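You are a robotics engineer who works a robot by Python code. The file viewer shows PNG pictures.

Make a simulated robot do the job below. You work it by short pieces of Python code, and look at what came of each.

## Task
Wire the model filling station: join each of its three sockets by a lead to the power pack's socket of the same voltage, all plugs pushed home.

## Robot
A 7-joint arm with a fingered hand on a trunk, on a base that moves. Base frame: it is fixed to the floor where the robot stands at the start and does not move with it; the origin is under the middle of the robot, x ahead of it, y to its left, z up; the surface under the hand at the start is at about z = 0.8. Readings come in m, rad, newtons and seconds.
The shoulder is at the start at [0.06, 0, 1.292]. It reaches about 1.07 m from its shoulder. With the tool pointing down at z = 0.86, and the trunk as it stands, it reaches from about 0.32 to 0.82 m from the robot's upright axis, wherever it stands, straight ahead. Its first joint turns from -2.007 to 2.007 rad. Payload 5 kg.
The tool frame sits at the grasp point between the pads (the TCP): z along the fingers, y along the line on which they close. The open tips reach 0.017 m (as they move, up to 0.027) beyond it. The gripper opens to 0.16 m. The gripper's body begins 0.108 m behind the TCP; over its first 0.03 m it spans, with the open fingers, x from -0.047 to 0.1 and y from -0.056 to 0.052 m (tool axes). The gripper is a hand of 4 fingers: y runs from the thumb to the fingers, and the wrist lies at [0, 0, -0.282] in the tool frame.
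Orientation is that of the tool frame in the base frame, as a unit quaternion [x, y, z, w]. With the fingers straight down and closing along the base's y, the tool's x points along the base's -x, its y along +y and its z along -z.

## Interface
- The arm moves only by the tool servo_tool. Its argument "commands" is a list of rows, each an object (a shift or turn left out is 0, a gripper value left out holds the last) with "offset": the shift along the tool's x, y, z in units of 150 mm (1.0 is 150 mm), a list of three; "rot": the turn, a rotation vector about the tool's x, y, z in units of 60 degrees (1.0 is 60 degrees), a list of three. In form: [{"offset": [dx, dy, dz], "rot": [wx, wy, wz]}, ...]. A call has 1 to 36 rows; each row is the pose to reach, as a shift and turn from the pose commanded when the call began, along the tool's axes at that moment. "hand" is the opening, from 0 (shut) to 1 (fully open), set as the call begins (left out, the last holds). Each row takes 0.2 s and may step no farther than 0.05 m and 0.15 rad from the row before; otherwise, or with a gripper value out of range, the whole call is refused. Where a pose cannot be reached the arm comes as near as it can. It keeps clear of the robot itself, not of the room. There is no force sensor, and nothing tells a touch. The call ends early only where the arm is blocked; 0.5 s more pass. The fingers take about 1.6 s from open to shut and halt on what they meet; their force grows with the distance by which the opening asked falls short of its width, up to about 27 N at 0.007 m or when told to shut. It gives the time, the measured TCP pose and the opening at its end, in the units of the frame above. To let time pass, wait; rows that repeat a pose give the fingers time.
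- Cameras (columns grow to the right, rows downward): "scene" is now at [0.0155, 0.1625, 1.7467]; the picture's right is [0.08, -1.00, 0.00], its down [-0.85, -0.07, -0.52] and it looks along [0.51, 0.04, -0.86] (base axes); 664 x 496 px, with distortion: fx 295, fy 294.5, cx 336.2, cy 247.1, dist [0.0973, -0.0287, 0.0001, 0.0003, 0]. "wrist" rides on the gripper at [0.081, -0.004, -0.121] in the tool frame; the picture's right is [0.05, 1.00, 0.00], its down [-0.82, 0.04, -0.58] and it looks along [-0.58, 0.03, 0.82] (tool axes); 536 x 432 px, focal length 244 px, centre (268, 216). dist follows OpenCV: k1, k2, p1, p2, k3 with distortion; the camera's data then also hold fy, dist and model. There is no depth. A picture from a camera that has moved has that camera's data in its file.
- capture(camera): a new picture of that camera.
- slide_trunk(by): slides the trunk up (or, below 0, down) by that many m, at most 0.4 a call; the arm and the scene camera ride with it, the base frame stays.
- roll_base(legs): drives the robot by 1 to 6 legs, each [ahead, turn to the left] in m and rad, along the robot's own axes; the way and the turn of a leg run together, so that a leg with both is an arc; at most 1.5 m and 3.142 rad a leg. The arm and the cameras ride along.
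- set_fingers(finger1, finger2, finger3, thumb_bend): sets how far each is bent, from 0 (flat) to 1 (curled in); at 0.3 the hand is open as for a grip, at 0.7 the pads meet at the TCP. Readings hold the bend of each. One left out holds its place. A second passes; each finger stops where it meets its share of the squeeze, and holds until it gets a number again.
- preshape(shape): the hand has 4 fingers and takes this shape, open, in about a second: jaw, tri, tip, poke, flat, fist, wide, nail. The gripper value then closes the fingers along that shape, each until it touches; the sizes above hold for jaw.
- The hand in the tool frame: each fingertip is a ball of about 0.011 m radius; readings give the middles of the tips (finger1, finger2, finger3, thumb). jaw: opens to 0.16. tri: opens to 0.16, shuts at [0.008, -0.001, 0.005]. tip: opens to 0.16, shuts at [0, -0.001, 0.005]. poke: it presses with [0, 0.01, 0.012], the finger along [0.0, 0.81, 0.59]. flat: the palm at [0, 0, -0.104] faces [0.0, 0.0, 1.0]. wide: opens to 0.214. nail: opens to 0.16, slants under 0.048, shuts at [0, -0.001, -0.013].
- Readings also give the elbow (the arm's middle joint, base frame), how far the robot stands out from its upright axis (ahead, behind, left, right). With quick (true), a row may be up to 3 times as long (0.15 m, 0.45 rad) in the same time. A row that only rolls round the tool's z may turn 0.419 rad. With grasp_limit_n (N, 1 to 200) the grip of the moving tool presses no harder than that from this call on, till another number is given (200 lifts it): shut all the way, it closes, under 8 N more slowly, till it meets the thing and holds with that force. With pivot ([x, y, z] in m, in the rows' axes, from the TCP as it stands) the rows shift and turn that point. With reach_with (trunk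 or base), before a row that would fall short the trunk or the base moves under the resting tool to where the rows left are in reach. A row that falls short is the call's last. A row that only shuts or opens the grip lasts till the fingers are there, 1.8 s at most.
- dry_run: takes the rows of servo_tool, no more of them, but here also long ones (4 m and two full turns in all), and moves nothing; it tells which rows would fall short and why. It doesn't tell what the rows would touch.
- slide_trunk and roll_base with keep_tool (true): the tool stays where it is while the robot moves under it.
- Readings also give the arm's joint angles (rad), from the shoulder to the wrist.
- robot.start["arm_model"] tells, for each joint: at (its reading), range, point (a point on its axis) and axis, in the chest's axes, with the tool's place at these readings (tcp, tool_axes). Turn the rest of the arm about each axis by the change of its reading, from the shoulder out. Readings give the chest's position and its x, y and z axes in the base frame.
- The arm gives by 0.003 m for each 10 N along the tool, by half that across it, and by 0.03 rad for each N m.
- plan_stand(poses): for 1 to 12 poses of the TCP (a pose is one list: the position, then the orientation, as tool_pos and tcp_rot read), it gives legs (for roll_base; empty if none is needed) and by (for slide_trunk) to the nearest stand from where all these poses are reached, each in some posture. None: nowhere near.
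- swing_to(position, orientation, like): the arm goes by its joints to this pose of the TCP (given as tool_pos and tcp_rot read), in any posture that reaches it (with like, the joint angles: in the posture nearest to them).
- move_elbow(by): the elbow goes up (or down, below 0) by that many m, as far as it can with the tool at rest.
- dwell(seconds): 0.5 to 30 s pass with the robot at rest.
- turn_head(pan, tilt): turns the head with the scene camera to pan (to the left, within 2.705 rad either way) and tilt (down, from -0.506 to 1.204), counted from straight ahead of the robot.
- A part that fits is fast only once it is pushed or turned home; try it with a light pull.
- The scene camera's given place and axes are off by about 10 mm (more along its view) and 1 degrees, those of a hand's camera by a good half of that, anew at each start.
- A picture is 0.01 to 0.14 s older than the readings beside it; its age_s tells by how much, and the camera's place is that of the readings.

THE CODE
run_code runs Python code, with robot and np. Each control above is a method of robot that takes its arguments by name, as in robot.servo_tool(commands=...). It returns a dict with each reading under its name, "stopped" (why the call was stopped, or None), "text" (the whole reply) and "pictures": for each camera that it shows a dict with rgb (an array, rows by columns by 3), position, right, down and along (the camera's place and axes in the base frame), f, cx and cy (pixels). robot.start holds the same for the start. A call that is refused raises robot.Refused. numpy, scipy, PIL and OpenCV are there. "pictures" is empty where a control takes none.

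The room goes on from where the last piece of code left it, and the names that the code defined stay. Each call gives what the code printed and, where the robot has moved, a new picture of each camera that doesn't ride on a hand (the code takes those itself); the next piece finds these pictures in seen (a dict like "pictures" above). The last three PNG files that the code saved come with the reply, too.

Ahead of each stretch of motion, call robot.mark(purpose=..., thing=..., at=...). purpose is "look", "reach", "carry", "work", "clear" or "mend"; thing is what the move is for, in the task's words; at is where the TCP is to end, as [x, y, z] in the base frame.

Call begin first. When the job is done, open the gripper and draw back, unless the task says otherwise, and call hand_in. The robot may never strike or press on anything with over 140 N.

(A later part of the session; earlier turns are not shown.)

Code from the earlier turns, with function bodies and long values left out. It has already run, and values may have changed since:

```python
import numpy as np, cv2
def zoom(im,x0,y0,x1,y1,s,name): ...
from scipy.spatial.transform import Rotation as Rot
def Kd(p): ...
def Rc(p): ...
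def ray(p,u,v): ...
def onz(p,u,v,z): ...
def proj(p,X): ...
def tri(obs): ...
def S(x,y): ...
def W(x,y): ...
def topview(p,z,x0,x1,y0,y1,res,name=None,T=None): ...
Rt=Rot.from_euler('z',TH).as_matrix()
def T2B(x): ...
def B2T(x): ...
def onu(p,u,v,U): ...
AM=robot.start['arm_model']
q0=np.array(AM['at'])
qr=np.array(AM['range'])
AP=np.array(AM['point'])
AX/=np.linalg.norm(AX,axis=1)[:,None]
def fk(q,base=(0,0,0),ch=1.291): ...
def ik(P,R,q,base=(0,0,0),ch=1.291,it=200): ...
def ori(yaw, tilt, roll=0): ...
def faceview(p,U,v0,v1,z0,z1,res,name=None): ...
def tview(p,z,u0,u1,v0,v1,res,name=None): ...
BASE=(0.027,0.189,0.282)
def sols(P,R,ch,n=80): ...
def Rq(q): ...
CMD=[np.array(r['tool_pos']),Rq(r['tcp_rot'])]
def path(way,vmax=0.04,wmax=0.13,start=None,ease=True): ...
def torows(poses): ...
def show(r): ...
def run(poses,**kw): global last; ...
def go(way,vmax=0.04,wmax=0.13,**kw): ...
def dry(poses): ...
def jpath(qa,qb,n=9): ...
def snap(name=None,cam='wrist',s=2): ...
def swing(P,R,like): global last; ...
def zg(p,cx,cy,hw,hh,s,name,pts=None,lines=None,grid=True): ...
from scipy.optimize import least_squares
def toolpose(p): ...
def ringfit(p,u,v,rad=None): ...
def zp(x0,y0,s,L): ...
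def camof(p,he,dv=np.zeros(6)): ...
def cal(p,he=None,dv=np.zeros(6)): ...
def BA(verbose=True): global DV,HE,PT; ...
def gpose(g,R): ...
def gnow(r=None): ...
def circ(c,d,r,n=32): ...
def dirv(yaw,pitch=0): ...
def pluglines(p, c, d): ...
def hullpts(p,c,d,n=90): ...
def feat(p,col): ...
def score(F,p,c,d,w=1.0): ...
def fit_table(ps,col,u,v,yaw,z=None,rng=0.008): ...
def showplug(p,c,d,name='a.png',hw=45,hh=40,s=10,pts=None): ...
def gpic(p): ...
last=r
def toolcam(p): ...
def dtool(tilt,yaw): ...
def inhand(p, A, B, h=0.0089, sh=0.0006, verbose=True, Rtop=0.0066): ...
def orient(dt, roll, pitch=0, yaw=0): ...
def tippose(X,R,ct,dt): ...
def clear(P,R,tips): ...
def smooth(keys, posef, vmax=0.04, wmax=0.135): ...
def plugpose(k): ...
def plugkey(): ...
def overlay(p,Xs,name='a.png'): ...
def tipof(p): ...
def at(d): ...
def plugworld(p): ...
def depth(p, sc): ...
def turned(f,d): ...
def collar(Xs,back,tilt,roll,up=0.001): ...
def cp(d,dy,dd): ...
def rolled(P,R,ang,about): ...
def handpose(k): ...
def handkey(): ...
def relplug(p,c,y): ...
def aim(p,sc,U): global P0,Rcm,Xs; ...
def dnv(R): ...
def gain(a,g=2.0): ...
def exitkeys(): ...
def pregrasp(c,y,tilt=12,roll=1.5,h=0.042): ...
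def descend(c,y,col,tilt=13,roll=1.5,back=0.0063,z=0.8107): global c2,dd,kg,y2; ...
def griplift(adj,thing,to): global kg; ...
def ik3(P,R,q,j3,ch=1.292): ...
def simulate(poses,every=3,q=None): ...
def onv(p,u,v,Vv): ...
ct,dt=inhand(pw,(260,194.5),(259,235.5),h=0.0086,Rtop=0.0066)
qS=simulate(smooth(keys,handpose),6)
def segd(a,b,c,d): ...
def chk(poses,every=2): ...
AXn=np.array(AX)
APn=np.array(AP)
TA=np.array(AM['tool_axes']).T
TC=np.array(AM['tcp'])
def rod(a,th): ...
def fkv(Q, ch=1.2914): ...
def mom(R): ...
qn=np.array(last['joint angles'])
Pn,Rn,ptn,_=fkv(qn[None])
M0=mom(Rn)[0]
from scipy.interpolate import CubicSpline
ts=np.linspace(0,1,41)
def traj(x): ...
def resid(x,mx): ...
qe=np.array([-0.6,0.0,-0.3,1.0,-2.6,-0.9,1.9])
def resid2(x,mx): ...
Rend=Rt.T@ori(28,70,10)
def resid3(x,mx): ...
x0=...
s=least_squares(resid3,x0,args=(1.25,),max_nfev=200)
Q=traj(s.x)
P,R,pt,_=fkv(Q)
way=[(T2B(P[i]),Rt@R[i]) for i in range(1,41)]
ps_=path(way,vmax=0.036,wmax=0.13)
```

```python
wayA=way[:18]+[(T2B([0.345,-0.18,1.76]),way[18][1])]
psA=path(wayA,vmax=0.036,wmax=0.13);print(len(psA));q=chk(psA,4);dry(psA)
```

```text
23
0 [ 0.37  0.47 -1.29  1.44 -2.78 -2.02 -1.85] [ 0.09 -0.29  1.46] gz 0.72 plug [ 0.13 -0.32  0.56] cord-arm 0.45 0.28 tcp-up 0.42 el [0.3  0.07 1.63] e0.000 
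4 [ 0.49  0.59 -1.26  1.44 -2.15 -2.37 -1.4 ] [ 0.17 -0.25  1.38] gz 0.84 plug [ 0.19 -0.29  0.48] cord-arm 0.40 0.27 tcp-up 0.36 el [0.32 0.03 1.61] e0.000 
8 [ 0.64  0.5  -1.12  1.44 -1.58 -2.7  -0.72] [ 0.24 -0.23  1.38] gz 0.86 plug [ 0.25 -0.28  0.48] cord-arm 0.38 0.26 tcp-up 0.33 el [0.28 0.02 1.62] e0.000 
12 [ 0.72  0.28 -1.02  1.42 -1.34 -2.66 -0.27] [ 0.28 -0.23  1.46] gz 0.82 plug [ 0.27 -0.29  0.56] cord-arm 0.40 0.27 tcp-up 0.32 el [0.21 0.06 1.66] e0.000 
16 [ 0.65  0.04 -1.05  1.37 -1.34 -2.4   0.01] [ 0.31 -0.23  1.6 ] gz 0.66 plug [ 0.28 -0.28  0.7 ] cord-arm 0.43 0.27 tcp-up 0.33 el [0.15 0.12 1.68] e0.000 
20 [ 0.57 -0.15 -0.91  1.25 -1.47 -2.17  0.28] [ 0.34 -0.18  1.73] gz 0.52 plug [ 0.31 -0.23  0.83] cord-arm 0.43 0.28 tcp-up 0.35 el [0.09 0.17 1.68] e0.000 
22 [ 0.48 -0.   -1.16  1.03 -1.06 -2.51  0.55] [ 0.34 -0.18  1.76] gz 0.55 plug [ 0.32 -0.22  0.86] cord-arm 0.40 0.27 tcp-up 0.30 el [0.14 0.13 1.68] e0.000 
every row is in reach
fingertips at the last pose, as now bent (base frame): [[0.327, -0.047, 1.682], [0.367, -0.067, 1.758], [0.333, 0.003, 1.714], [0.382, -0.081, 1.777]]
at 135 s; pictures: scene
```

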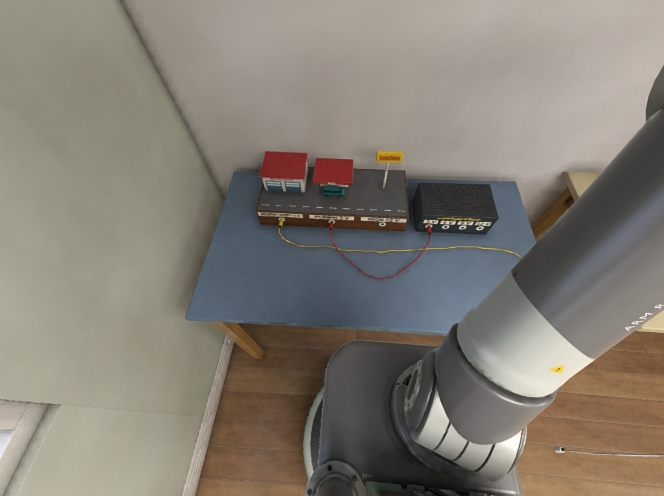

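```python
psA=path(way[:18],vmax=0.036,wmax=0.13)
robot.mark(purpose='mend',thing='white lead (its far plug slid off the table and hangs)',at=psA[-1][0].tolist())
r=run(psA)
pw=snap('w.png');zg(pw,259,215,32,40,9,'a.png',lines=pluglines(toolcam(pw),ct,dt));ps=snap('s.png','scene',2)
```

```text
stopped None | T [ 0.3538 -0.1666  1.7454] | err mm [1.3 1.8 2.1] rot [-0.006 -0.004 -0.005] | w 0.0022 
 q [0.6, -0.161, -0.827, 1.201, -1.482, -2.166, 0.342] ch 1.2913 tips [[0.0302, 0.094, 0.0049], [-0.0007, 0.0119, -0.011], [-0.0296, 0.0931, 0.0053], [0.0003, -0.0162, -0.0134]] [0.27, 0.74, 0.27, 0.59]
at 142 s; pictures: scene, w.png, a.png, s.png
```

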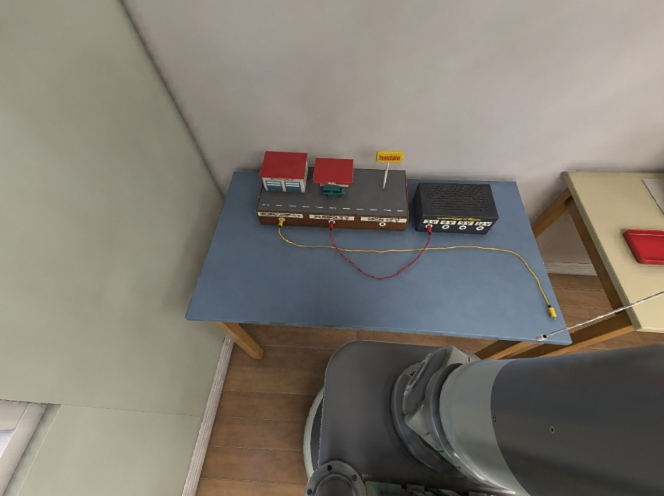

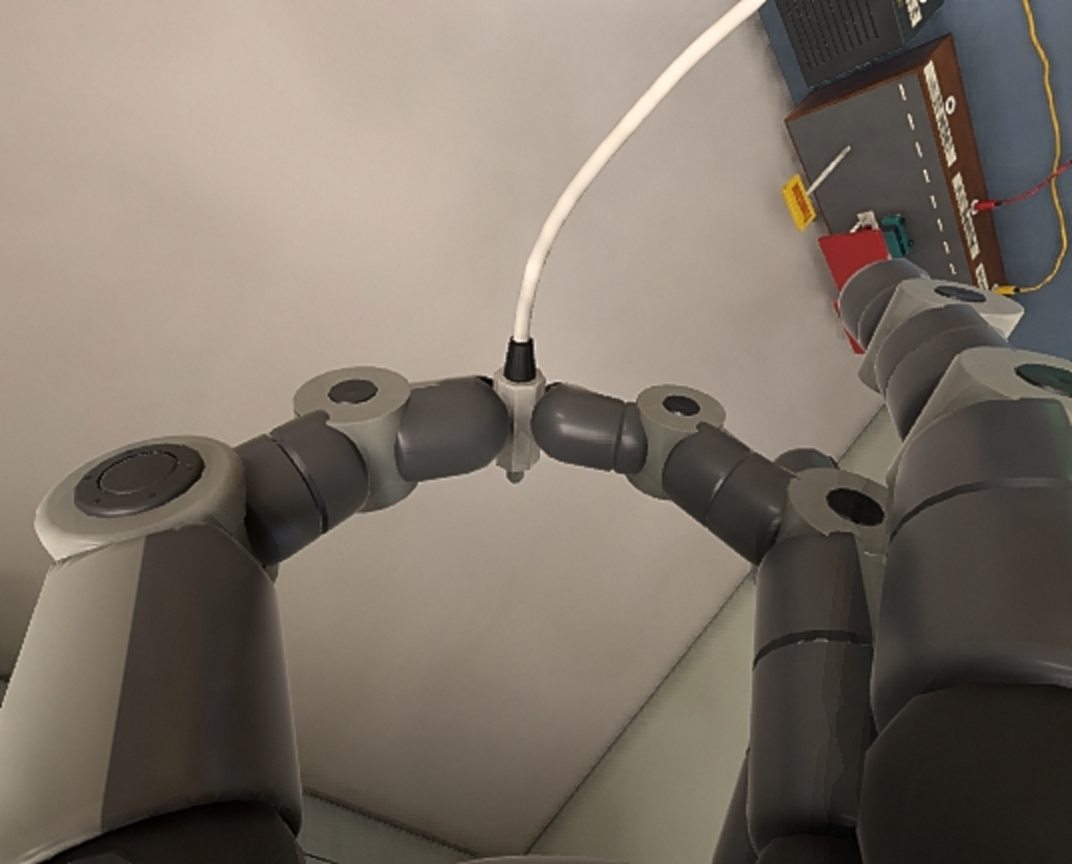

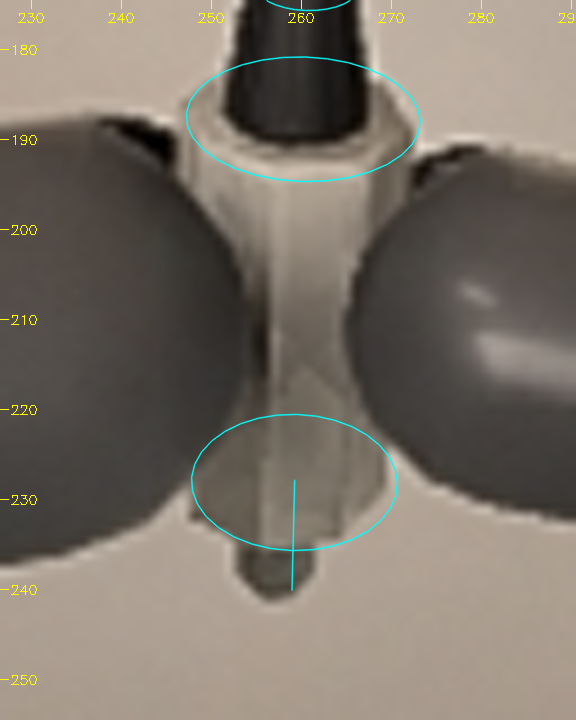

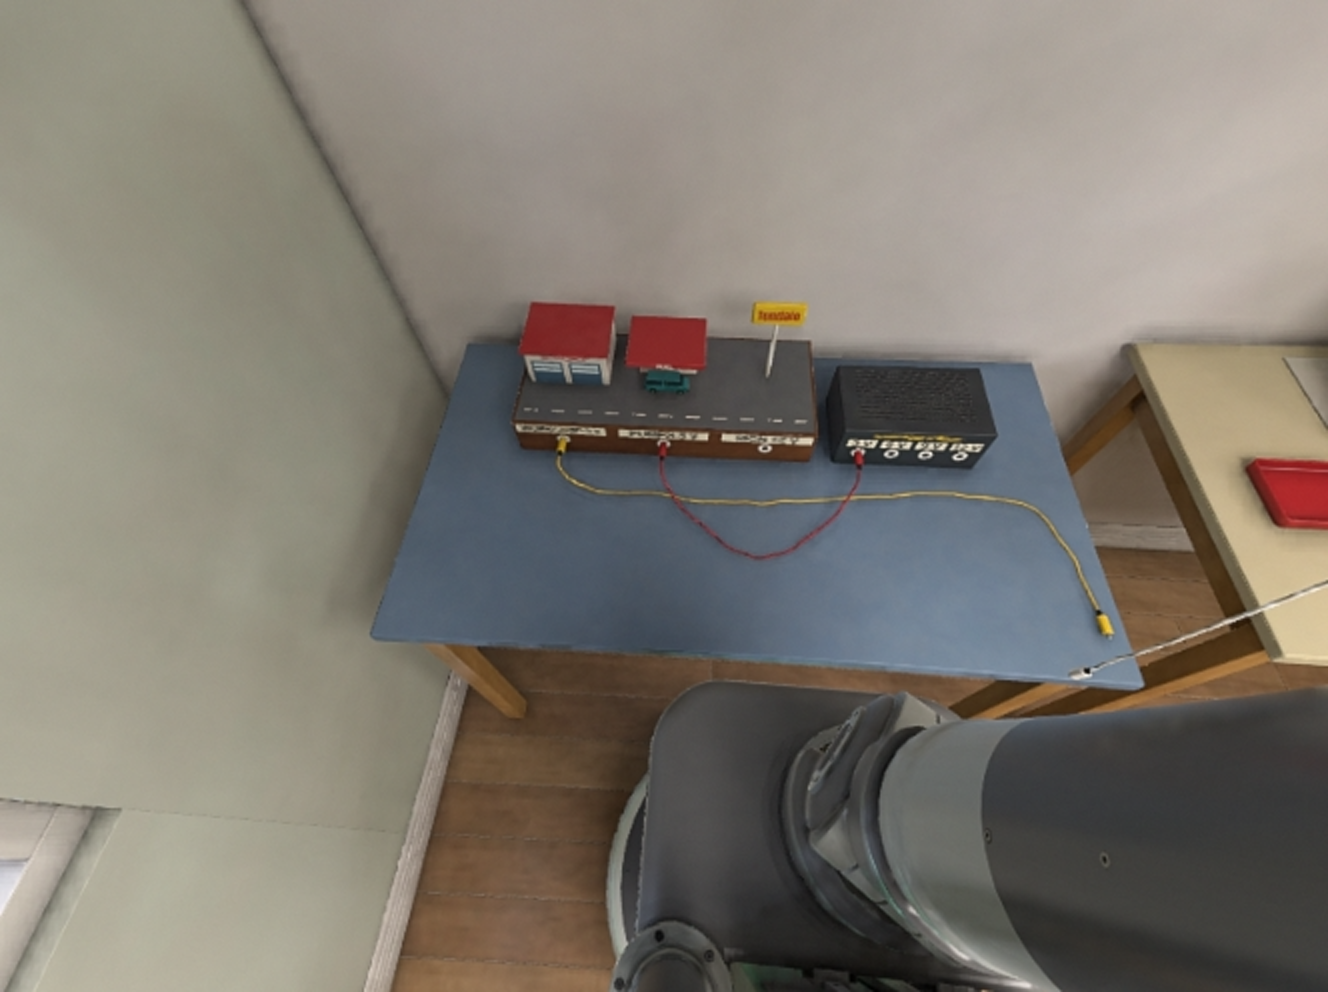

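```python
ps=snap(None,'scene');q=cal(ps);zg(ps,545,335,40,30,10,'a.png')
P,R=CMD
for s_ in (0.035,0.06): print(B2T(P+R@(ct-dt*s_)))
for v in (-0.20,-0.22,-0.24): print(v,onv(q,541,337.5,v))
n=len(way[17:]);psB=path(way[18:],vmax=0.033,wmax=0.12);print(len(psB));chk(psB,3);dry(psB)
```

```text
[ 0.3369 -0.1932  1.7295]
[ 0.327  -0.2122  1.7166]
-0.2 [ 0.3429 -0.2     0.9178]
-0.22 [ 0.352  -0.22    0.8871]
-0.24 [ 0.3611 -0.24    0.8564]
23
0 [ 0.58 -0.16 -0.81  1.17 -1.48 -2.19  0.39] [ 0.36 -0.16  1.75] gz 0.54 plug [ 0.34 -0.2   0.85] cord-arm 0.42 0.28 tcp-up 0.34 el [0.1  0.17 1.68] e0.000 
3 [ 0.48 -0.12 -0.65  1.01 -1.55 -2.25  0.62] [ 0.43 -0.09  1.77] gz 0.63 plug [ 0.41 -0.14  0.87] cord-arm 0.41 0.27 tcp-up 0.33 el [0.12 0.16 1.68] e0.000 
6 [ 0.38 -0.09 -0.47  0.9  -1.67 -2.28  0.82] [ 0.49 -0.02  1.78] gz 0.71 plug [ 0.47 -0.07  0.88] cord-arm 0.40 0.27 tcp-up 0.32 el [0.14 0.15 1.68] e0.000 
9 [ 0.27 -0.08 -0.28  0.87 -1.83 -2.23  1.03] [0.54 0.07 1.78] gz 0.74 plug [0.52 0.02 0.88] cord-arm 0.39 0.26 tcp-up 0.33 el [0.15 0.16 1.68] e0.000 
12 [ 0.17 -0.09 -0.11  0.9  -1.99 -2.09  1.24] [0.57 0.16 1.77] gz 0.73 plug [0.55 0.12 0.87] cord-arm 0.40 0.27 tcp-up 0.36 el [0.15 0.17 1.68] e0.000 
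15 [ 0.1  -0.11  0.06  0.98 -2.16 -1.88  1.45] [0.59 0.25 1.77] gz 0.70 plug [0.56 0.22 0.87] cord-arm 0.43 0.27 tcp-up 0.42 el [0.14 0.17 1.68] e0.000 
18 [ 0.04 -0.12  0.21  1.08 -2.31 -1.62  1.65] [0.61 0.35 1.76] gz 0.63 plug [0.58 0.32 0.86] cord-arm 0.46 0.28 tcp-up 0.49 el [0.13 0.18 1.68] e0.000 
21 [ 0.   -0.14  0.36  1.18 -2.46 -1.32  1.85] [0.61 0.44 1.76] gz 0.54 plug [0.58 0.43 0.86] cord-arm 0.51 0.28 tcp-up 0.56 el [0.12 0.19 1.68] e0.000 
22 [-0.   -0.14  0.39  1.2  -2.48 -1.27  1.88] [0.61 0.46 1.76] gz 0.52 plug [0.58 0.45 0.86] cord-arm 0.52 0.28 tcp-up 0.57 el [0.12 0.19 1.68] e0.000 
every row is in reach
fingertips at the last pose, as now bent (base frame): [[0.37, 0.676, 1.746], [0.435, 0.62, 1.766], [0.397, 0.694, 1.797], [0.455, 0.6, 1.762]]
at 145 s; pictures: scene, a.png
```

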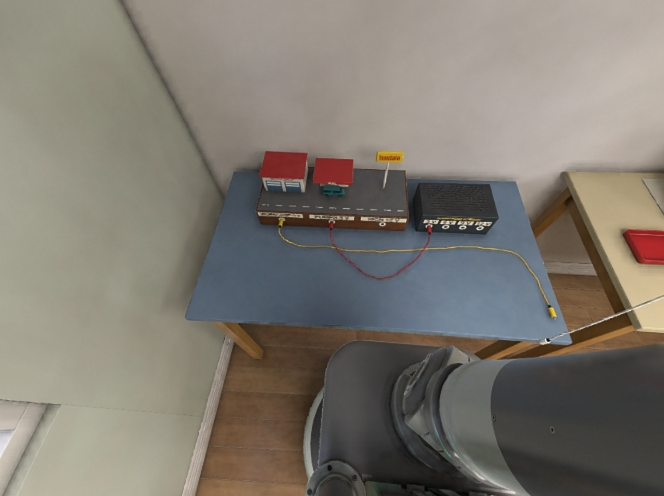

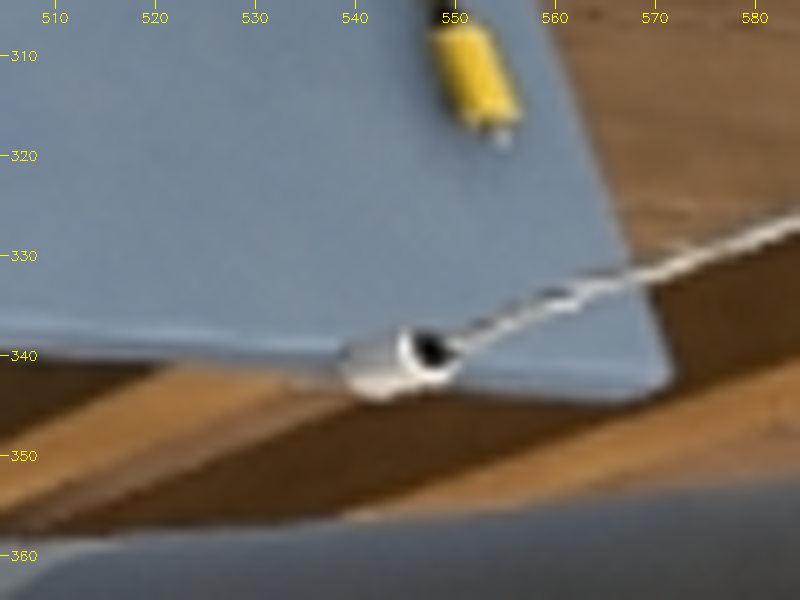

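```python
from scipy.interpolate import PchipInterpolator
qn=np.array(last['joint angles']);Pn,Rn,_,_=fkv(qn[None]);L=0.87
gr=np.array([(0.47,0.17),(0.465,0.30),(0.47,0.44),(0.52,0.53),(0.585,0.49),(0.595,0.37),(0.605,0.26),(0.655,0.198),(0.69,0.19)])
sg=np.r_[0,np.cumsum(np.linalg.norm(np.diff(gr,axis=0),axis=1))];print(sg)
hang0=(Pn[0]+Rn[0][:,0]*0.05)
# the wanted way of the point under which the cord hangs
zz=0.798+L-sg-np.minimum(sg,0.1)*0.25;zz[-2:]=[0.905,0.852]
W=np.vstack([np.r_[hang0[:2],Pn[0][2]],[0.43,-0.05,1.745],[0.468,0.11,1.705],np.c_[gr,zz]]);print(W)
sw=np.r_[0,np.cumsum(np.linalg.norm(np.diff(W,axis=0),axis=1))]
NT=61;tt_=np.linspace(0,1,NT);Wt=PchipInterpolator(sw/sw[-1],W)(tt_)
wfrac=np.clip((Wt[:,2]-0.80)/L,0,1);wfrac[tt_*sw[-1]>sw[3]]*=0.8
Pe,Re=handpose([0.70,0.19,0.851,-0.6,4,39]);Pe=B2T(Pe);Re=Rt.T@Re
NK=8
def traj2(x): return CubicSpline(np.linspace(0,1,NK+1),np.vstack([qn,x.reshape(NK,7)]),bc_type='natural')(tt_)
def resid4(x):
    Q=traj2(x);P,R,pt,_=fkv(Q);pos=lambda a:np.maximum(a,0)
    off=0.05*np.clip((Wt[:,2]-0.85)/0.2,0,1)[:,None]*np.array([1,1,0])
    dR=np.diff(R,axis=0).reshape(NT-1,-1)
    return np.concatenate([np.diff(Q,axis=0).ravel(),dR.ravel()*1.5,((P+R[:,:,0]*off-Wt)[:-3]*12).ravel(),pos(mom(R)/M0*wfrac**0.6-1.1)*4,pos(R[:,2,0]+0.3*wfrac)*6,
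      pos(Q-(qr[:,1]-0.15)).ravel()*10,pos(qr[:,0]+0.13-Q).ravel()*10,pos(0.6-Q[:,3])*5,pos(-2.5-Q[:,5])*5,(P[-1]-Pe)*60,(R[-1]-Re).ravel()*15,(R[-5:]-Re).ravel()*0.5])
x0=np.array([qn+(qS-qn)*t for t in np.linspace(0,1,NK+1)[1:]]).ravel()
s=least_squares(resid4,x0,max_nfev=120);Q=traj2(s.x);P,R,pt,_=fkv(Q);print(s.cost)
for i in range(0,NT,4):print('  ',Q[i].round(2),P[i].round(2),(P[i]+R[i,:,0]*0.05).round(2)[:2],'z',R[i,:,2].round(2),'tail',R[i,:,0].round(2),'M %.2f'%(mom(R)[i]/M0),pt[i,3].round(2))
way2=[(T2B(P[i]),Rt@R[i]) for i in range(1,NT)]
psC=path(way2,vmax=0.034,wmax=0.12);print(len(psC));q=chk(psC,3)
```

```text
[0.     0.1301 0.2702 0.3731 0.4495 0.5699 0.6803 0.76   0.7959]
[[ 0.3362 -0.2057  1.745 ]
 [ 0.43   -0.05    1.745 ]
 [ 0.468   0.11    1.705 ]
 [ 0.47    0.17    1.668 ]
 [ 0.465   0.3     1.5129]
 [ 0.47    0.44    1.3728]
 [ 0.52    0.53    1.2699]
 [ 0.585   0.49    1.1935]
 [ 0.595   0.37    1.0731]
 [ 0.605   0.26    0.9627]
 [ 0.655   0.198   0.905 ]
 [ 0.69    0.19    0.852 ]]
0.5937153481234507
   [ 0.6  -0.16 -0.83  1.2  -1.48 -2.17  0.34] [ 0.35 -0.17  1.75] [ 0.34 -0.21] z [ 0.85 -0.02 -0.52] tail [-0.35 -0.76 -0.55] M 0.77 [0.1  0.17 1.68]
   [ 0.46 -0.17 -0.68  1.13 -1.54 -2.27  0.69] [ 0.42 -0.08  1.75] [ 0.4  -0.12] z [ 0.76  0.15 -0.63] tail [-0.36 -0.71 -0.6 ] M 0.91 [0.1  0.17 1.68]
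   [ 0.31 -0.18 -0.54  1.1  -1.56 -2.36  1.02] [0.46 0.01 1.74] [ 0.44 -0.03] z [ 0.65  0.3  -0.7 ] tail [-0.39 -0.66 -0.64] M 1.01 [0.1  0.16 1.68]
   [ 0.15 -0.18 -0.42  1.15 -1.55 -2.42  1.31] [0.49 0.11 1.72] [0.46 0.08] z [ 0.49  0.46 -0.75] tail [-0.44 -0.61 -0.66] M 1.07 [0.1  0.16 1.68]
   [ 0.03 -0.19 -0.31  1.29 -1.58 -2.38  1.47] [0.5  0.19 1.67] [0.47 0.17] z [ 0.29  0.57 -0.77] tail [-0.53 -0.58 -0.62] M 1.11 [0.11 0.16 1.68]
   [-0.06 -0.18 -0.22  1.5  -1.69 -2.24  1.49] [0.5  0.26 1.6 ] [0.47 0.24] z [ 0.1   0.62 -0.78] tail [-0.63 -0.57 -0.53] M 1.14 [0.11 0.16 1.68]
   [-0.18 -0.15 -0.17  1.68 -1.82 -2.04  1.47] [0.5  0.33 1.51] [0.47 0.3 ] z [-0.06  0.62 -0.79] tail [-0.7  -0.59 -0.41] M 1.18 [0.12 0.16 1.68]
   [-0.34 -0.06 -0.16  1.79 -1.9  -1.83  1.45] [0.5  0.4  1.44] [0.46 0.37] z [-0.17  0.6  -0.78] tail [-0.74 -0.6  -0.31] M 1.20 [0.16 0.17 1.68]
   [-0.46  0.09 -0.16  1.84 -1.87 -1.61  1.38] [0.51 0.48 1.36] [0.47 0.46] z [-0.23  0.64 -0.73] tail [-0.79 -0.56 -0.25] M 1.14 [0.21 0.2  1.67]
   [-0.5   0.29 -0.16  1.84 -1.76 -1.43  1.27] [0.55 0.54 1.29] [0.51 0.52] z [-0.21  0.71 -0.67] tail [-0.86 -0.46 -0.21] M 1.06 [0.27 0.23 1.65]
   [-0.43  0.47 -0.16  1.79 -1.7  -1.38  1.18] [0.61 0.53 1.22] [0.56 0.51] z [-0.19  0.73 -0.66] tail [-0.91 -0.38 -0.16] M 1.05 [0.34 0.25 1.62]
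   [-0.31  0.62 -0.19  1.76 -1.66 -1.41  1.08] [0.64 0.46 1.14] [0.6  0.45] z [-0.17  0.73 -0.66] tail [-0.94 -0.32 -0.11] M 1.07 [0.39 0.24 1.58]
   [-0.25  0.72 -0.3   1.87 -1.57 -1.39  0.9 ] [0.64 0.37 1.07] [0.59 0.36] z [-0.09  0.73 -0.67] tail [-0.98 -0.19 -0.07] M 1.11 [0.42 0.23 1.56]
   [-0.21  0.81 -0.42  1.96 -1.47 -1.33  0.71] [0.63 0.29 1.  ] [0.58 0.29] z [ 0.02  0.69 -0.73] tail [-1.   -0.03 -0.06] M 1.20 [0.45 0.22 1.53]
   [-0.14  0.99 -0.43  1.85 -1.43 -1.28  0.65] [0.66 0.23 0.92] [0.61 0.23] z [ 0.06  0.63 -0.77] tail [-1.    0.03 -0.06] M 1.28 [0.48 0.2  1.48]
   [-0.03  1.21 -0.36  1.59 -1.44 -1.25  0.68] [0.7  0.2  0.84] [0.65 0.2 ] z [ 0.08  0.63 -0.78] tail [-1.    0.05 -0.05] M 1.28 [0.52 0.16 1.39]
48
0 [ 0.58 -0.16 -0.8   1.19 -1.49 -2.19  0.4 ] [ 0.36 -0.16  1.74] gz 0.54 plug [ 0.34 -0.2   0.84] cord-arm 0.42 0.28 tcp-up 0.34 el [0.1  0.17 1.68] e0.000 
3 [ 0.47 -0.17 -0.64  1.12 -1.53 -2.29  0.73] [ 0.42 -0.07  1.75] gz 0.64 plug [ 0.4  -0.12  0.85] cord-arm 0.38 0.27 tcp-up 0.32 el [0.1  0.17 1.68] e0.000 
6 [ 0.34 -0.18 -0.49  1.1  -1.54 -2.38  1.05] [0.46 0.02 1.74] gz 0.71 plug [ 0.44 -0.02  0.84] cord-arm 0.35 0.26 tcp-up 0.30 el [0.1  0.17 1.68] e0.000 
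9 [ 0.23 -0.18 -0.36  1.16 -1.52 -2.44  1.32] [0.49 0.11 1.72] gz 0.75 plug [0.46 0.07 0.82] cord-arm 0.33 0.25 tcp-up 0.30 el [0.11 0.17 1.68] e0.000 
12 [ 0.14 -0.18 -0.22  1.3  -1.54 -2.4   1.47] [0.5  0.2  1.67] gz 0.77 plug [0.47 0.16 0.77] cord-arm 0.33 0.25 tcp-up 0.32 el [0.11 0.17 1.68] e0.000 
15 [ 0.11 -0.18 -0.09  1.5  -1.64 -2.27  1.49] [0.5  0.27 1.6 ] gz 0.78 plug [0.47 0.23 0.7 ] cord-arm 0.33 0.25 tcp-up 0.34 el [0.11 0.17 1.68] e0.000 
18 [ 0.07 -0.15  0.03  1.67 -1.76 -2.08  1.46] [0.5  0.33 1.52] gz 0.79 plug [0.46 0.29 0.62] cord-arm 0.34 0.26 tcp-up 0.36 el [0.12 0.17 1.68] e0.000 
21 [ 0.01 -0.07  0.15  1.79 -1.86 -1.88  1.44] [0.5  0.4  1.44] gz 0.78 plug [0.46 0.36 0.54] cord-arm 0.36 0.27 tcp-up 0.40 el [0.15 0.18 1.68] e0.000 
24 [-0.07  0.06  0.23  1.84 -1.91 -1.63  1.41] [0.51 0.47 1.38] gz 0.74 plug [0.47 0.43 0.48] cord-arm 0.40 0.28 tcp-up 0.44 el [0.2  0.18 1.67] e0.000 
27 [-0.13  0.25  0.27  1.84 -1.91 -1.38  1.33] [0.54 0.53 1.31] gz 0.68 plug [0.5  0.5  0.41] cord-arm 0.46 0.28 tcp-up 0.50 el [0.27 0.2  1.66] e0.000 
30 [-0.13  0.45  0.24  1.8  -1.9  -1.24  1.23] [0.6  0.54 1.23] gz 0.66 plug [0.55 0.51 0.33] cord-arm 0.50 0.28 tcp-up 0.53 el [0.34 0.2  1.62] e0.000 
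33 [-0.06  0.6   0.18  1.76 -1.9  -1.25  1.15] [0.64 0.48 1.16] gz 0.66 plug [0.59 0.45 0.26] cord-arm 0.51 0.28 tcp-up 0.53 el [0.39 0.19 1.59] e0.000 
36 [ 0.04  0.68  0.13  1.82 -1.88 -1.21  1.01] [0.65 0.4  1.09] gz 0.66 plug [0.59 0.38 0.19] cord-arm 0.51 0.28 tcp-up 0.53 el [0.41 0.16 1.57] e0.000 
39 [ 0.12  0.72  0.06  1.93 -1.83 -1.09  0.83] [0.64 0.33 1.03] gz 0.70 plug [0.58 0.32 0.13] cord-arm 0.51 0.28 tcp-up 0.53 el [0.42 0.13 1.55] e0.000 
42 [ 0.18  0.82 -0.01  1.94 -1.81 -0.98  0.69] [0.64 0.26 0.96] gz 0.75 plug [0.58 0.25 0.06] cord-arm 0.54 0.28 tcp-up 0.55 el [0.45 0.11 1.52] e0.000 
45 [ 0.21  1.04 -0.04  1.73 -1.81 -0.97  0.68] [0.68 0.21 0.88] gz 0.78 plug [ 0.62  0.21 -0.02] cord-arm 0.58 0.28 tcp-up 0.57 el [0.49 0.09 1.45] e0.000 
47 [ 0.22  1.16 -0.04  1.59 -1.82 -0.99  0.7 ] [0.7  0.2  0.84] gz 0.78 plug [ 0.64  0.2  -0.06] cord-arm 0.59 0.28 tcp-up 0.57 el [0.5  0.08 1.41] e0.000
at 145 s; pictures: none, as the robot has not moved
```

```python
psC=path(way2[:27],vmax=0.027,wmax=0.11);print(len(psC));dry(psC)
robot.mark(purpose='mend',thing='white lead (lay its far plug back on the table)',at=psC[-1][0].tolist())
r=run(psC)
pw=snap('w.png');ps=snap('s.png','scene',2);tview(cal(ps),0.802,0.36,0.80,-0.38,0.72,0.0008,'a.png');
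```

```text
28
every row is in reach
fingertips at the last pose, as now bent (base frame): [[0.272, 0.522, 1.489], [0.357, 0.512, 1.469], [0.302, 0.569, 1.51], [0.381, 0.503, 1.455]]
stopped None | T [0.5006 0.3862 1.4552] | err mm [1.6 1.9 1.2] rot [0.002 0.002 0.001] | w 0.0023 
 q [-0.002, -0.082, 0.115, 1.768, -1.85, -1.909, 1.45] ch 1.2914 tips [[0.03, 0.0935, 0.005], [-0.0007, 0.0119, -0.011], [-0.0295, 0.0931, 0.0052], [0.0003, -0.0162, -0.0134]] [0.28, 0.74, 0.28, 0.59]
at 151 s; pictures: scene, w.png, s.png, a.png
```

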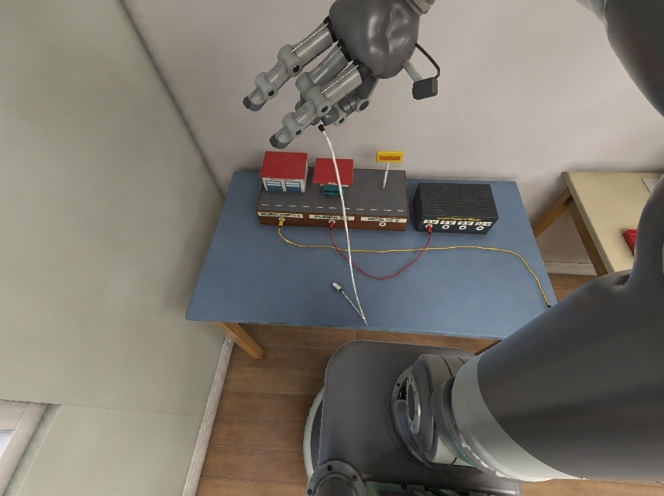

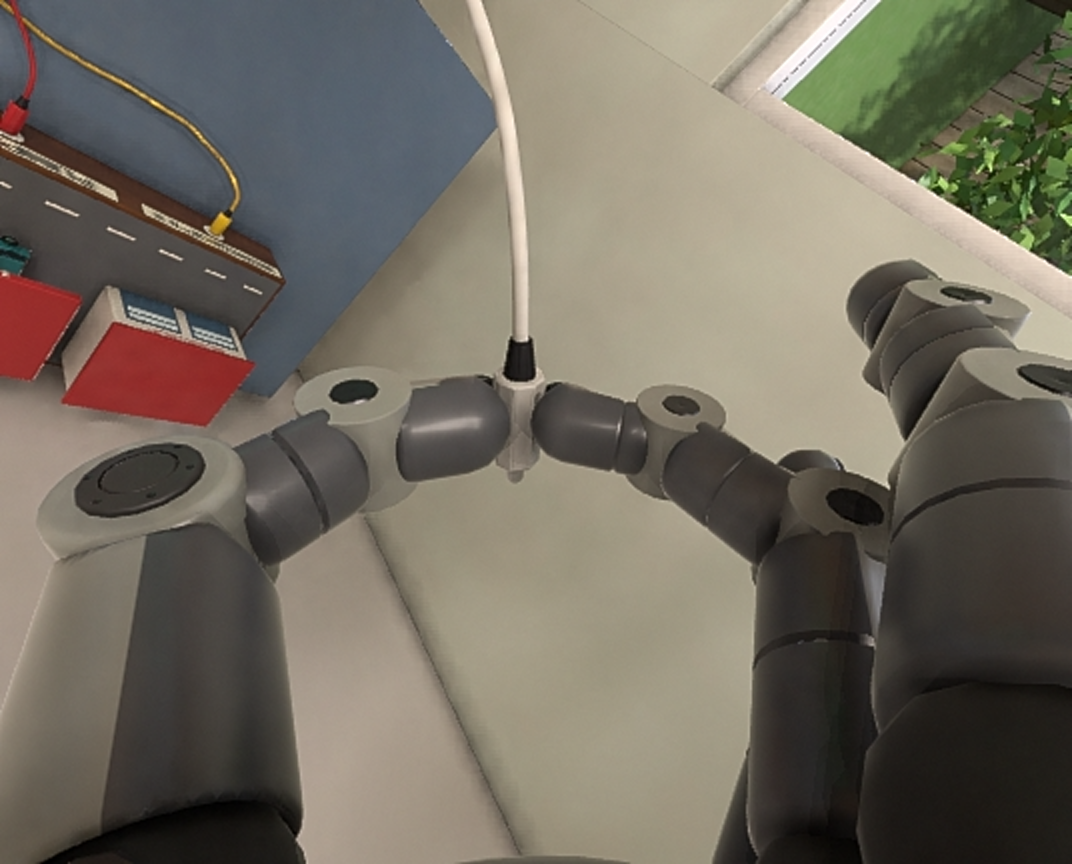

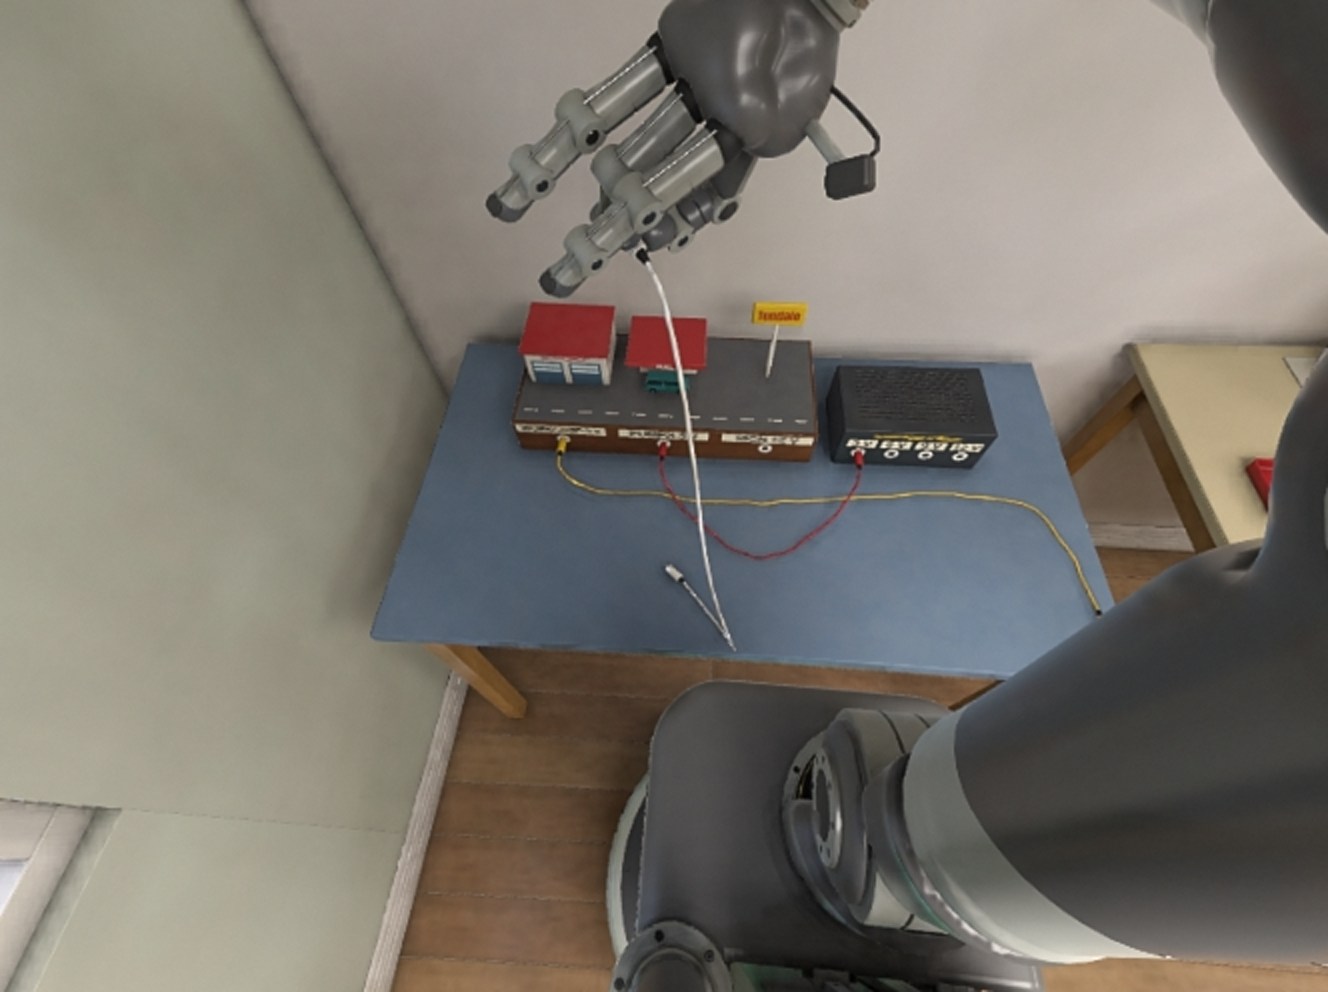

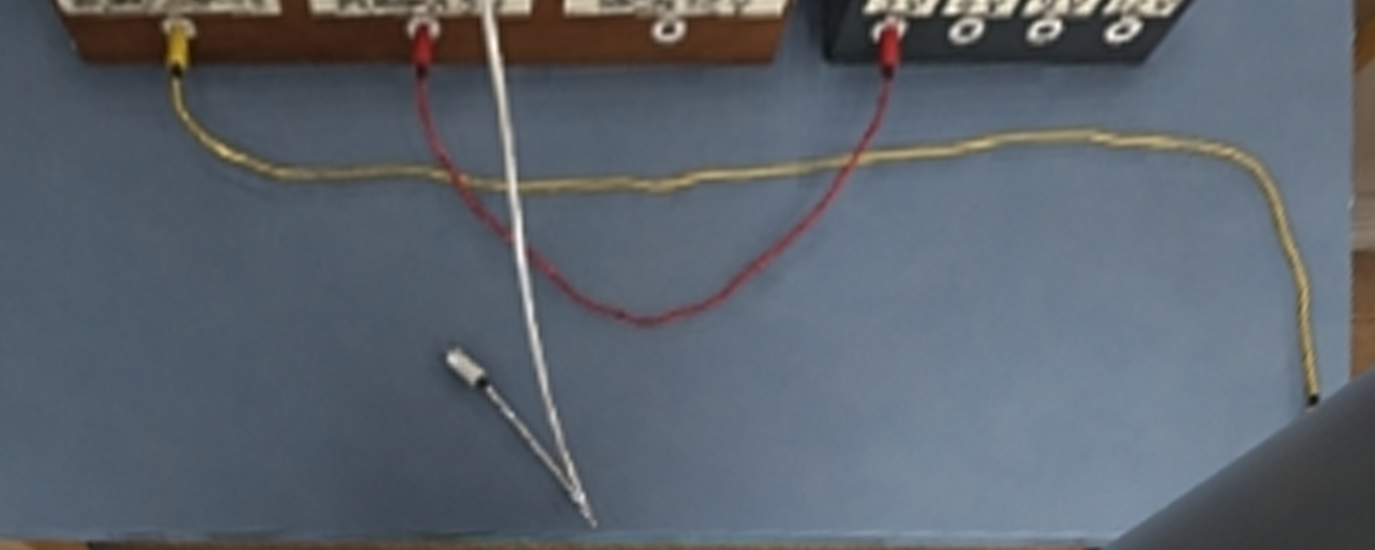

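```python
qn=np.array(last['joint angles']);Pn,Rn,_,_=fkv(qn[None]);hang0=(Pn[0]+Rn[0][:,0]*0.05)
W=np.array([np.r_[hang0[:2],Pn[0][2]],(0.475,0.22,1.44),(0.485,0.08,1.36),(0.52,-0.02,1.25),(0.575,-0.02,1.15),(0.60,0.07,1.05),(0.61,0.15,0.96),(0.655,0.19,0.895),(0.69,0.19,0.852)])
sw=np.r_[0,np.cumsum(np.linalg.norm(np.diff(W,axis=0),axis=1))]
NT=49;tt_=np.linspace(0,1,NT);Wt=PchipInterpolator(sw/sw[-1],W)(tt_)
wfrac=np.clip((Wt[:,2]-0.80)/L,0,1)*0.85;NK=7
x0=np.array([qn+(qS-qn)*t for t in np.linspace(0,1,NK+1)[1:]]).ravel()
s=least_squares(resid4,x0,max_nfev=120);Q=traj2(s.x);P,R,pt,_=fkv(Q);print(s.cost)
for i in range(0,NT,4):print('  ',Q[i].round(2),P[i].round(2),(P[i]+R[i,:,0]*0.05).round(2)[:2],'z',R[i,:,2].round(2),'tail',R[i,:,0].round(2),'M %.2f'%(mom(R)[i]/M0),pt[i,3].round(2))
way3=[(T2B(P[i]),Rt@R[i]) for i in range(1,NT-1)]+[(T2B(Pe),Rt@Re)]
psD=path(way3,vmax=0.032,wmax=0.12);print(len(psD));q=chk(psD,3)
ps=snap('s.png','scene',2)
```

```text
0.15073877525230986
   [-0.   -0.08  0.12  1.77 -1.85 -1.91  1.45] [0.5  0.39 1.45] [0.46 0.36] z [-0.15  0.61 -0.78] tail [-0.73 -0.6  -0.33] M 1.20 [0.15 0.18 1.68]
   [ 0.1  -0.09  0.02  1.77 -1.85 -2.01  1.41] [0.51 0.3  1.45] [0.47 0.27] z [-0.11  0.6  -0.8 ] tail [-0.77 -0.56 -0.31] M 1.23 [0.15 0.17 1.68]
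   [ 0.19 -0.06 -0.07  1.78 -1.86 -2.07  1.33] [0.52 0.22 1.43] [0.48 0.2 ] z [-0.07  0.59 -0.8 ] tail [-0.81 -0.5  -0.3 ] M 1.24 [0.16 0.17 1.68]
   [ 0.27  0.03 -0.17  1.79 -1.9  -2.06  1.22] [0.52 0.15 1.39] [0.48 0.13] z [-0.05  0.6  -0.8 ] tail [-0.86 -0.44 -0.27] M 1.25 [0.19 0.15 1.68]
   [ 0.34  0.16 -0.23  1.76 -1.95 -2.03  1.1 ] [0.53 0.08 1.35] [0.49 0.06] z [-0.05  0.59 -0.81] tail [-0.89 -0.38 -0.23] M 1.27 [0.23 0.13 1.67]
   [ 0.4   0.32 -0.28  1.7  -1.98 -1.96  0.99] [0.55 0.02 1.29] [0.5 0. ] z [-0.04  0.59 -0.81] tail [-0.92 -0.33 -0.2 ] M 1.29 [0.28 0.1  1.65]
   [ 0.4   0.48 -0.32  1.66 -1.97 -1.83  0.89] [ 0.58 -0.01  1.22] [ 0.54 -0.02] z [ 0.    0.59 -0.81] tail [-0.95 -0.26 -0.19] M 1.29 [0.33 0.07 1.62]
   [ 0.36  0.61 -0.34  1.65 -1.93 -1.68  0.83] [ 0.62 -0.01  1.15] [ 0.57 -0.02] z [ 0.04  0.59 -0.81] tail [-0.97 -0.19 -0.18] M 1.29 [0.37 0.06 1.59]
   [ 0.32  0.72 -0.31  1.66 -1.91 -1.56  0.82] [0.64 0.03 1.09] [0.59 0.02] z [ 0.03  0.61 -0.79] tail [-0.98 -0.14 -0.15] M 1.28 [0.4  0.07 1.56]
   [ 0.27  0.79 -0.25  1.73 -1.88 -1.42  0.79] [0.65 0.09 1.03] [0.6  0.08] z [ 0.02  0.64 -0.77] tail [-0.99 -0.1  -0.1 ] M 1.26 [0.43 0.08 1.54]
   [ 0.22  0.86 -0.19  1.8  -1.85 -1.26  0.73] [0.64 0.15 0.97] [0.59 0.14] z [ 0.    0.65 -0.76] tail [-1.   -0.06 -0.05] M 1.26 [0.45 0.09 1.51]
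   [ 0.19  0.99 -0.15  1.75 -1.79 -1.14  0.69] [0.66 0.18 0.91] [0.61 0.18] z [ 0.02  0.64 -0.77] tail [-1.   -0.01 -0.04] M 1.28 [0.48 0.1  1.47]
   [ 0.16  1.17 -0.12  1.59 -1.72 -1.05  0.69] [0.7  0.2  0.84] [0.65 0.2 ] z [ 0.08  0.63 -0.78] tail [-1.    0.05 -0.05] M 1.28 [0.51 0.1  1.41]
32
0 [ 0.02 -0.09  0.09  1.77 -1.85 -1.93  1.44] [0.5  0.37 1.45] gz 0.78 plug [0.46 0.33 0.55] cord-arm 0.36 0.27 tcp-up 0.38 el [0.15 0.17 1.68] e0.000 
3 [ 0.12 -0.08 -0.03  1.78 -1.85 -2.04  1.39] [0.51 0.27 1.45] gz 0.80 plug [0.47 0.24 0.55] cord-arm 0.33 0.27 tcp-up 0.35 el [0.15 0.17 1.68] e0.000 
6 [ 0.22 -0.02 -0.14  1.79 -1.88 -2.07  1.28] [0.52 0.18 1.41] gz 0.80 plug [0.47 0.15 0.51] cord-arm 0.32 0.27 tcp-up 0.32 el [0.17 0.16 1.68] e0.000 
9 [ 0.31  0.1  -0.22  1.78 -1.93 -2.04  1.14] [0.53 0.1  1.36] gz 0.80 plug [0.48 0.08 0.46] cord-arm 0.33 0.27 tcp-up 0.31 el [0.21 0.14 1.67] e0.000 
12 [ 0.38  0.27 -0.28  1.72 -1.97 -1.99  1.02] [0.54 0.03 1.31] gz 0.81 plug [0.49 0.01 0.41] cord-arm 0.36 0.27 tcp-up 0.32 el [0.27 0.11 1.65] e0.000 
15 [ 0.41  0.46 -0.31  1.67 -1.97 -1.85  0.9 ] [ 0.58 -0.01  1.23] gz 0.81 plug [ 0.53 -0.03  0.33] cord-arm 0.40 0.28 tcp-up 0.36 el [0.32 0.08 1.62] e0.000 
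18 [ 0.38  0.62 -0.31  1.65 -1.95 -1.66  0.84] [ 0.62 -0.01  1.15] gz 0.81 plug [ 0.57 -0.02  0.25] cord-arm 0.45 0.28 tcp-up 0.41 el [0.37 0.06 1.58] e0.000 
21 [ 0.32  0.74 -0.27  1.68 -1.92 -1.51  0.81] [0.65 0.05 1.07] gz 0.79 plug [0.59 0.03 0.17] cord-arm 0.48 0.28 tcp-up 0.45 el [0.41 0.07 1.55] e0.000 
24 [ 0.24  0.82 -0.23  1.77 -1.87 -1.35  0.76] [0.64 0.12 1.01] gz 0.77 plug [0.59 0.11 0.11] cord-arm 0.50 0.28 tcp-up 0.48 el [0.44 0.08 1.53] e0.000 
27 [ 0.18  0.95 -0.18  1.78 -1.79 -1.19  0.7 ] [0.65 0.17 0.93] gz 0.77 plug [0.59 0.16 0.03] cord-arm 0.54 0.28 tcp-up 0.52 el [0.47 0.1  1.49] e0.000 
30 [ 0.15  1.14 -0.14  1.61 -1.72 -1.07  0.68] [0.69 0.2  0.85] gz 0.77 plug [ 0.64  0.19 -0.05] cord-arm 0.58 0.28 tcp-up 0.56 el [0.5  0.1  1.42] e0.000 
31 [ 0.15  1.17 -0.13  1.58 -1.71 -1.06  0.68] [0.7  0.2  0.84] gz 0.78 plug [ 0.64  0.2  -0.06] cord-arm 0.58 0.28 tcp-up 0.56 el [0.51 0.1  1.41] e0.000
at 151 s; pictures: s.png
```

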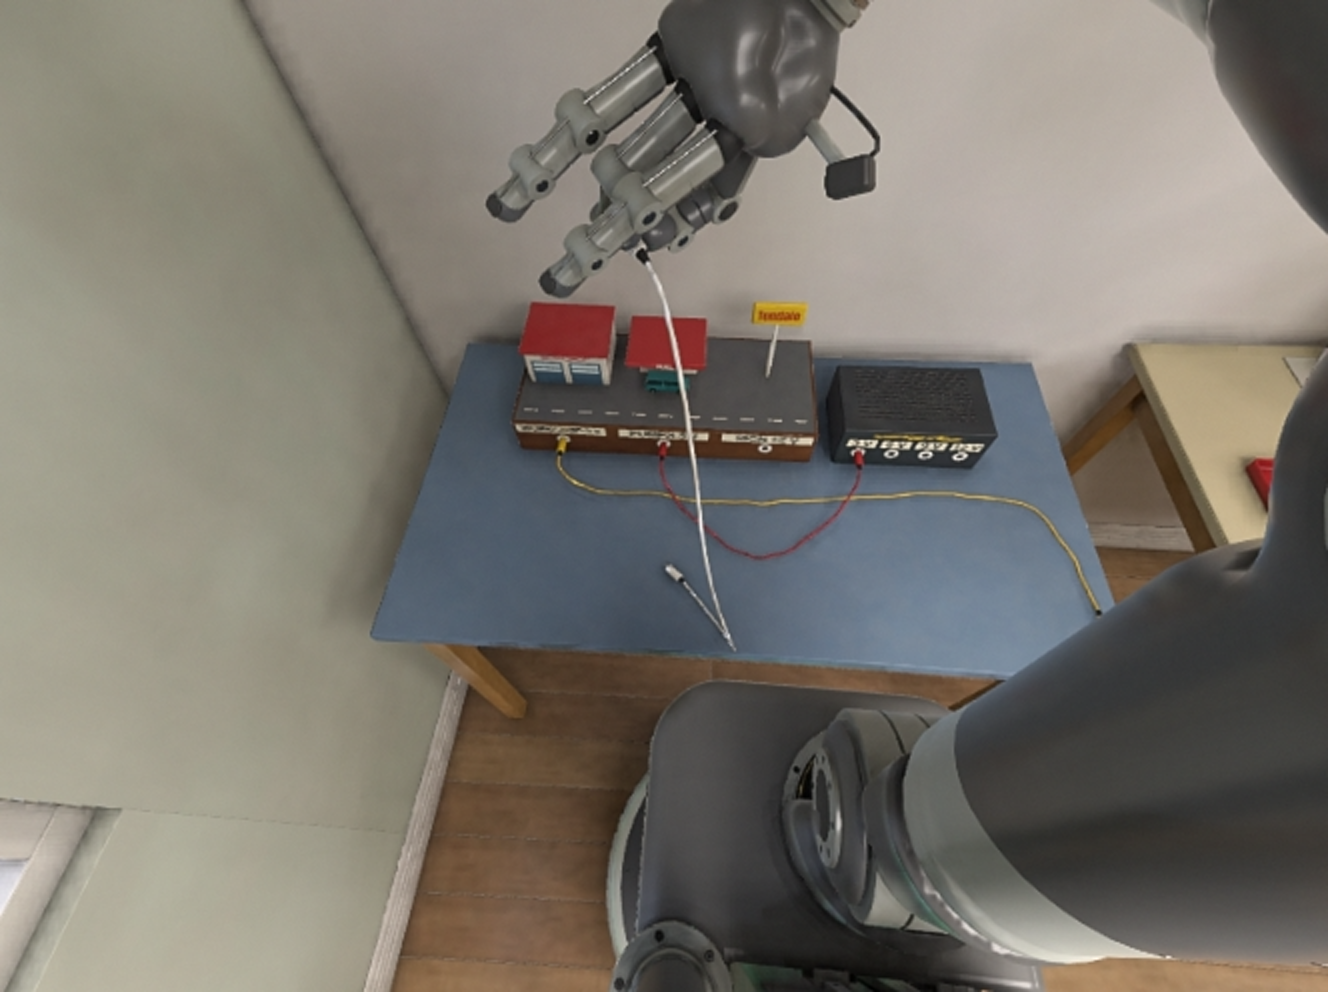

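```python
W=np.array([np.r_[hang0[:2],Pn[0][2]],(0.51,0.23,1.44),(0.545,0.09,1.36),(0.575,-0.02,1.25),(0.605,-0.03,1.15),(0.615,0.06,1.05),(0.62,0.15,0.96),(0.657,0.19,0.895),(0.69,0.19,0.852)])
sw=np.r_[0,np.cumsum(np.linalg.norm(np.diff(W,axis=0),axis=1))];Wt=PchipInterpolator(sw/sw[-1],W)(tt_);wfrac=np.clip((Wt[:,2]-0.80)/L,0,1)*0.85
s=least_squares(resid4,s.x,max_nfev=120);Q=traj2(s.x);P,R,pt,_=fkv(Q);print(s.cost)
way3=[(T2B(P[i]),Rt@R[i]) for i in range(1,NT-1)]+[(T2B(Pe),Rt@Re)]
psD=path(way3[:27],vmax=0.032,wmax=0.12);print(len(psD));q=chk(psD,4)
robot.mark(purpose='mend',thing='white lead (lay its cord on the table)',at=psD[-1][0].tolist())
r=run(psD)
ps=snap('s.png','scene',2);tview(cal(ps),0.802,0.33,0.80,-0.38,0.72,0.0008,'a.png');
```

```text
0.1402917551932941
19
0 [ 0.02 -0.08  0.09  1.76 -1.85 -1.92  1.44] [0.51 0.37 1.45] gz 0.78 plug [0.47 0.33 0.55] cord-arm 0.36 0.27 tcp-up 0.39 el [0.15 0.17 1.68] e0.000 
4 [ 0.14 -0.   -0.04  1.71 -1.86 -2.01  1.35] [0.55 0.25 1.44] gz 0.80 plug [0.51 0.22 0.54] cord-arm 0.35 0.27 tcp-up 0.36 el [0.18 0.16 1.68] e0.000 
8 [ 0.26  0.15 -0.15  1.67 -1.89 -2.    1.21] [0.58 0.15 1.38] gz 0.80 plug [0.53 0.12 0.48] cord-arm 0.36 0.27 tcp-up 0.35 el [0.23 0.14 1.67] e0.000 
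12 [ 0.36  0.33 -0.24  1.6  -1.93 -1.95  1.07] [0.6  0.04 1.31] gz 0.81 plug [0.55 0.02 0.41] cord-arm 0.39 0.27 tcp-up 0.36 el [0.29 0.1  1.64] e0.000 
16 [ 0.41  0.56 -0.28  1.55 -1.94 -1.8   0.93] [ 0.63 -0.02  1.21] gz 0.82 plug [ 0.58 -0.04  0.31] cord-arm 0.44 0.28 tcp-up 0.40 el [0.35 0.06 1.6 ] e0.000 
18 [ 0.41  0.63 -0.29  1.54 -1.94 -1.72  0.89] [ 0.65 -0.02  1.17] gz 0.81 plug [ 0.59 -0.04  0.27] cord-arm 0.46 0.28 tcp-up 0.42 el [0.37 0.05 1.58] e0.000 
stopped None | T [ 0.646  -0.0232  1.1707] | err mm [-0.2 -2.2  0.9] rot [0.006 0.004 0.002] | w 0.0022 
 q [0.401, 0.642, -0.3, 1.532, -1.925, -1.738, 0.894] ch 1.2914 tips [[0.03, 0.0935, 0.005], [-0.0007, 0.0119, -0.011], [-0.0295, 0.0931, 0.0052], [0.0003, -0.0162, -0.0134]] [0.28, 0.74, 0.28, 0.59]
at 156 s; pictures: scene, s.png, a.png
```

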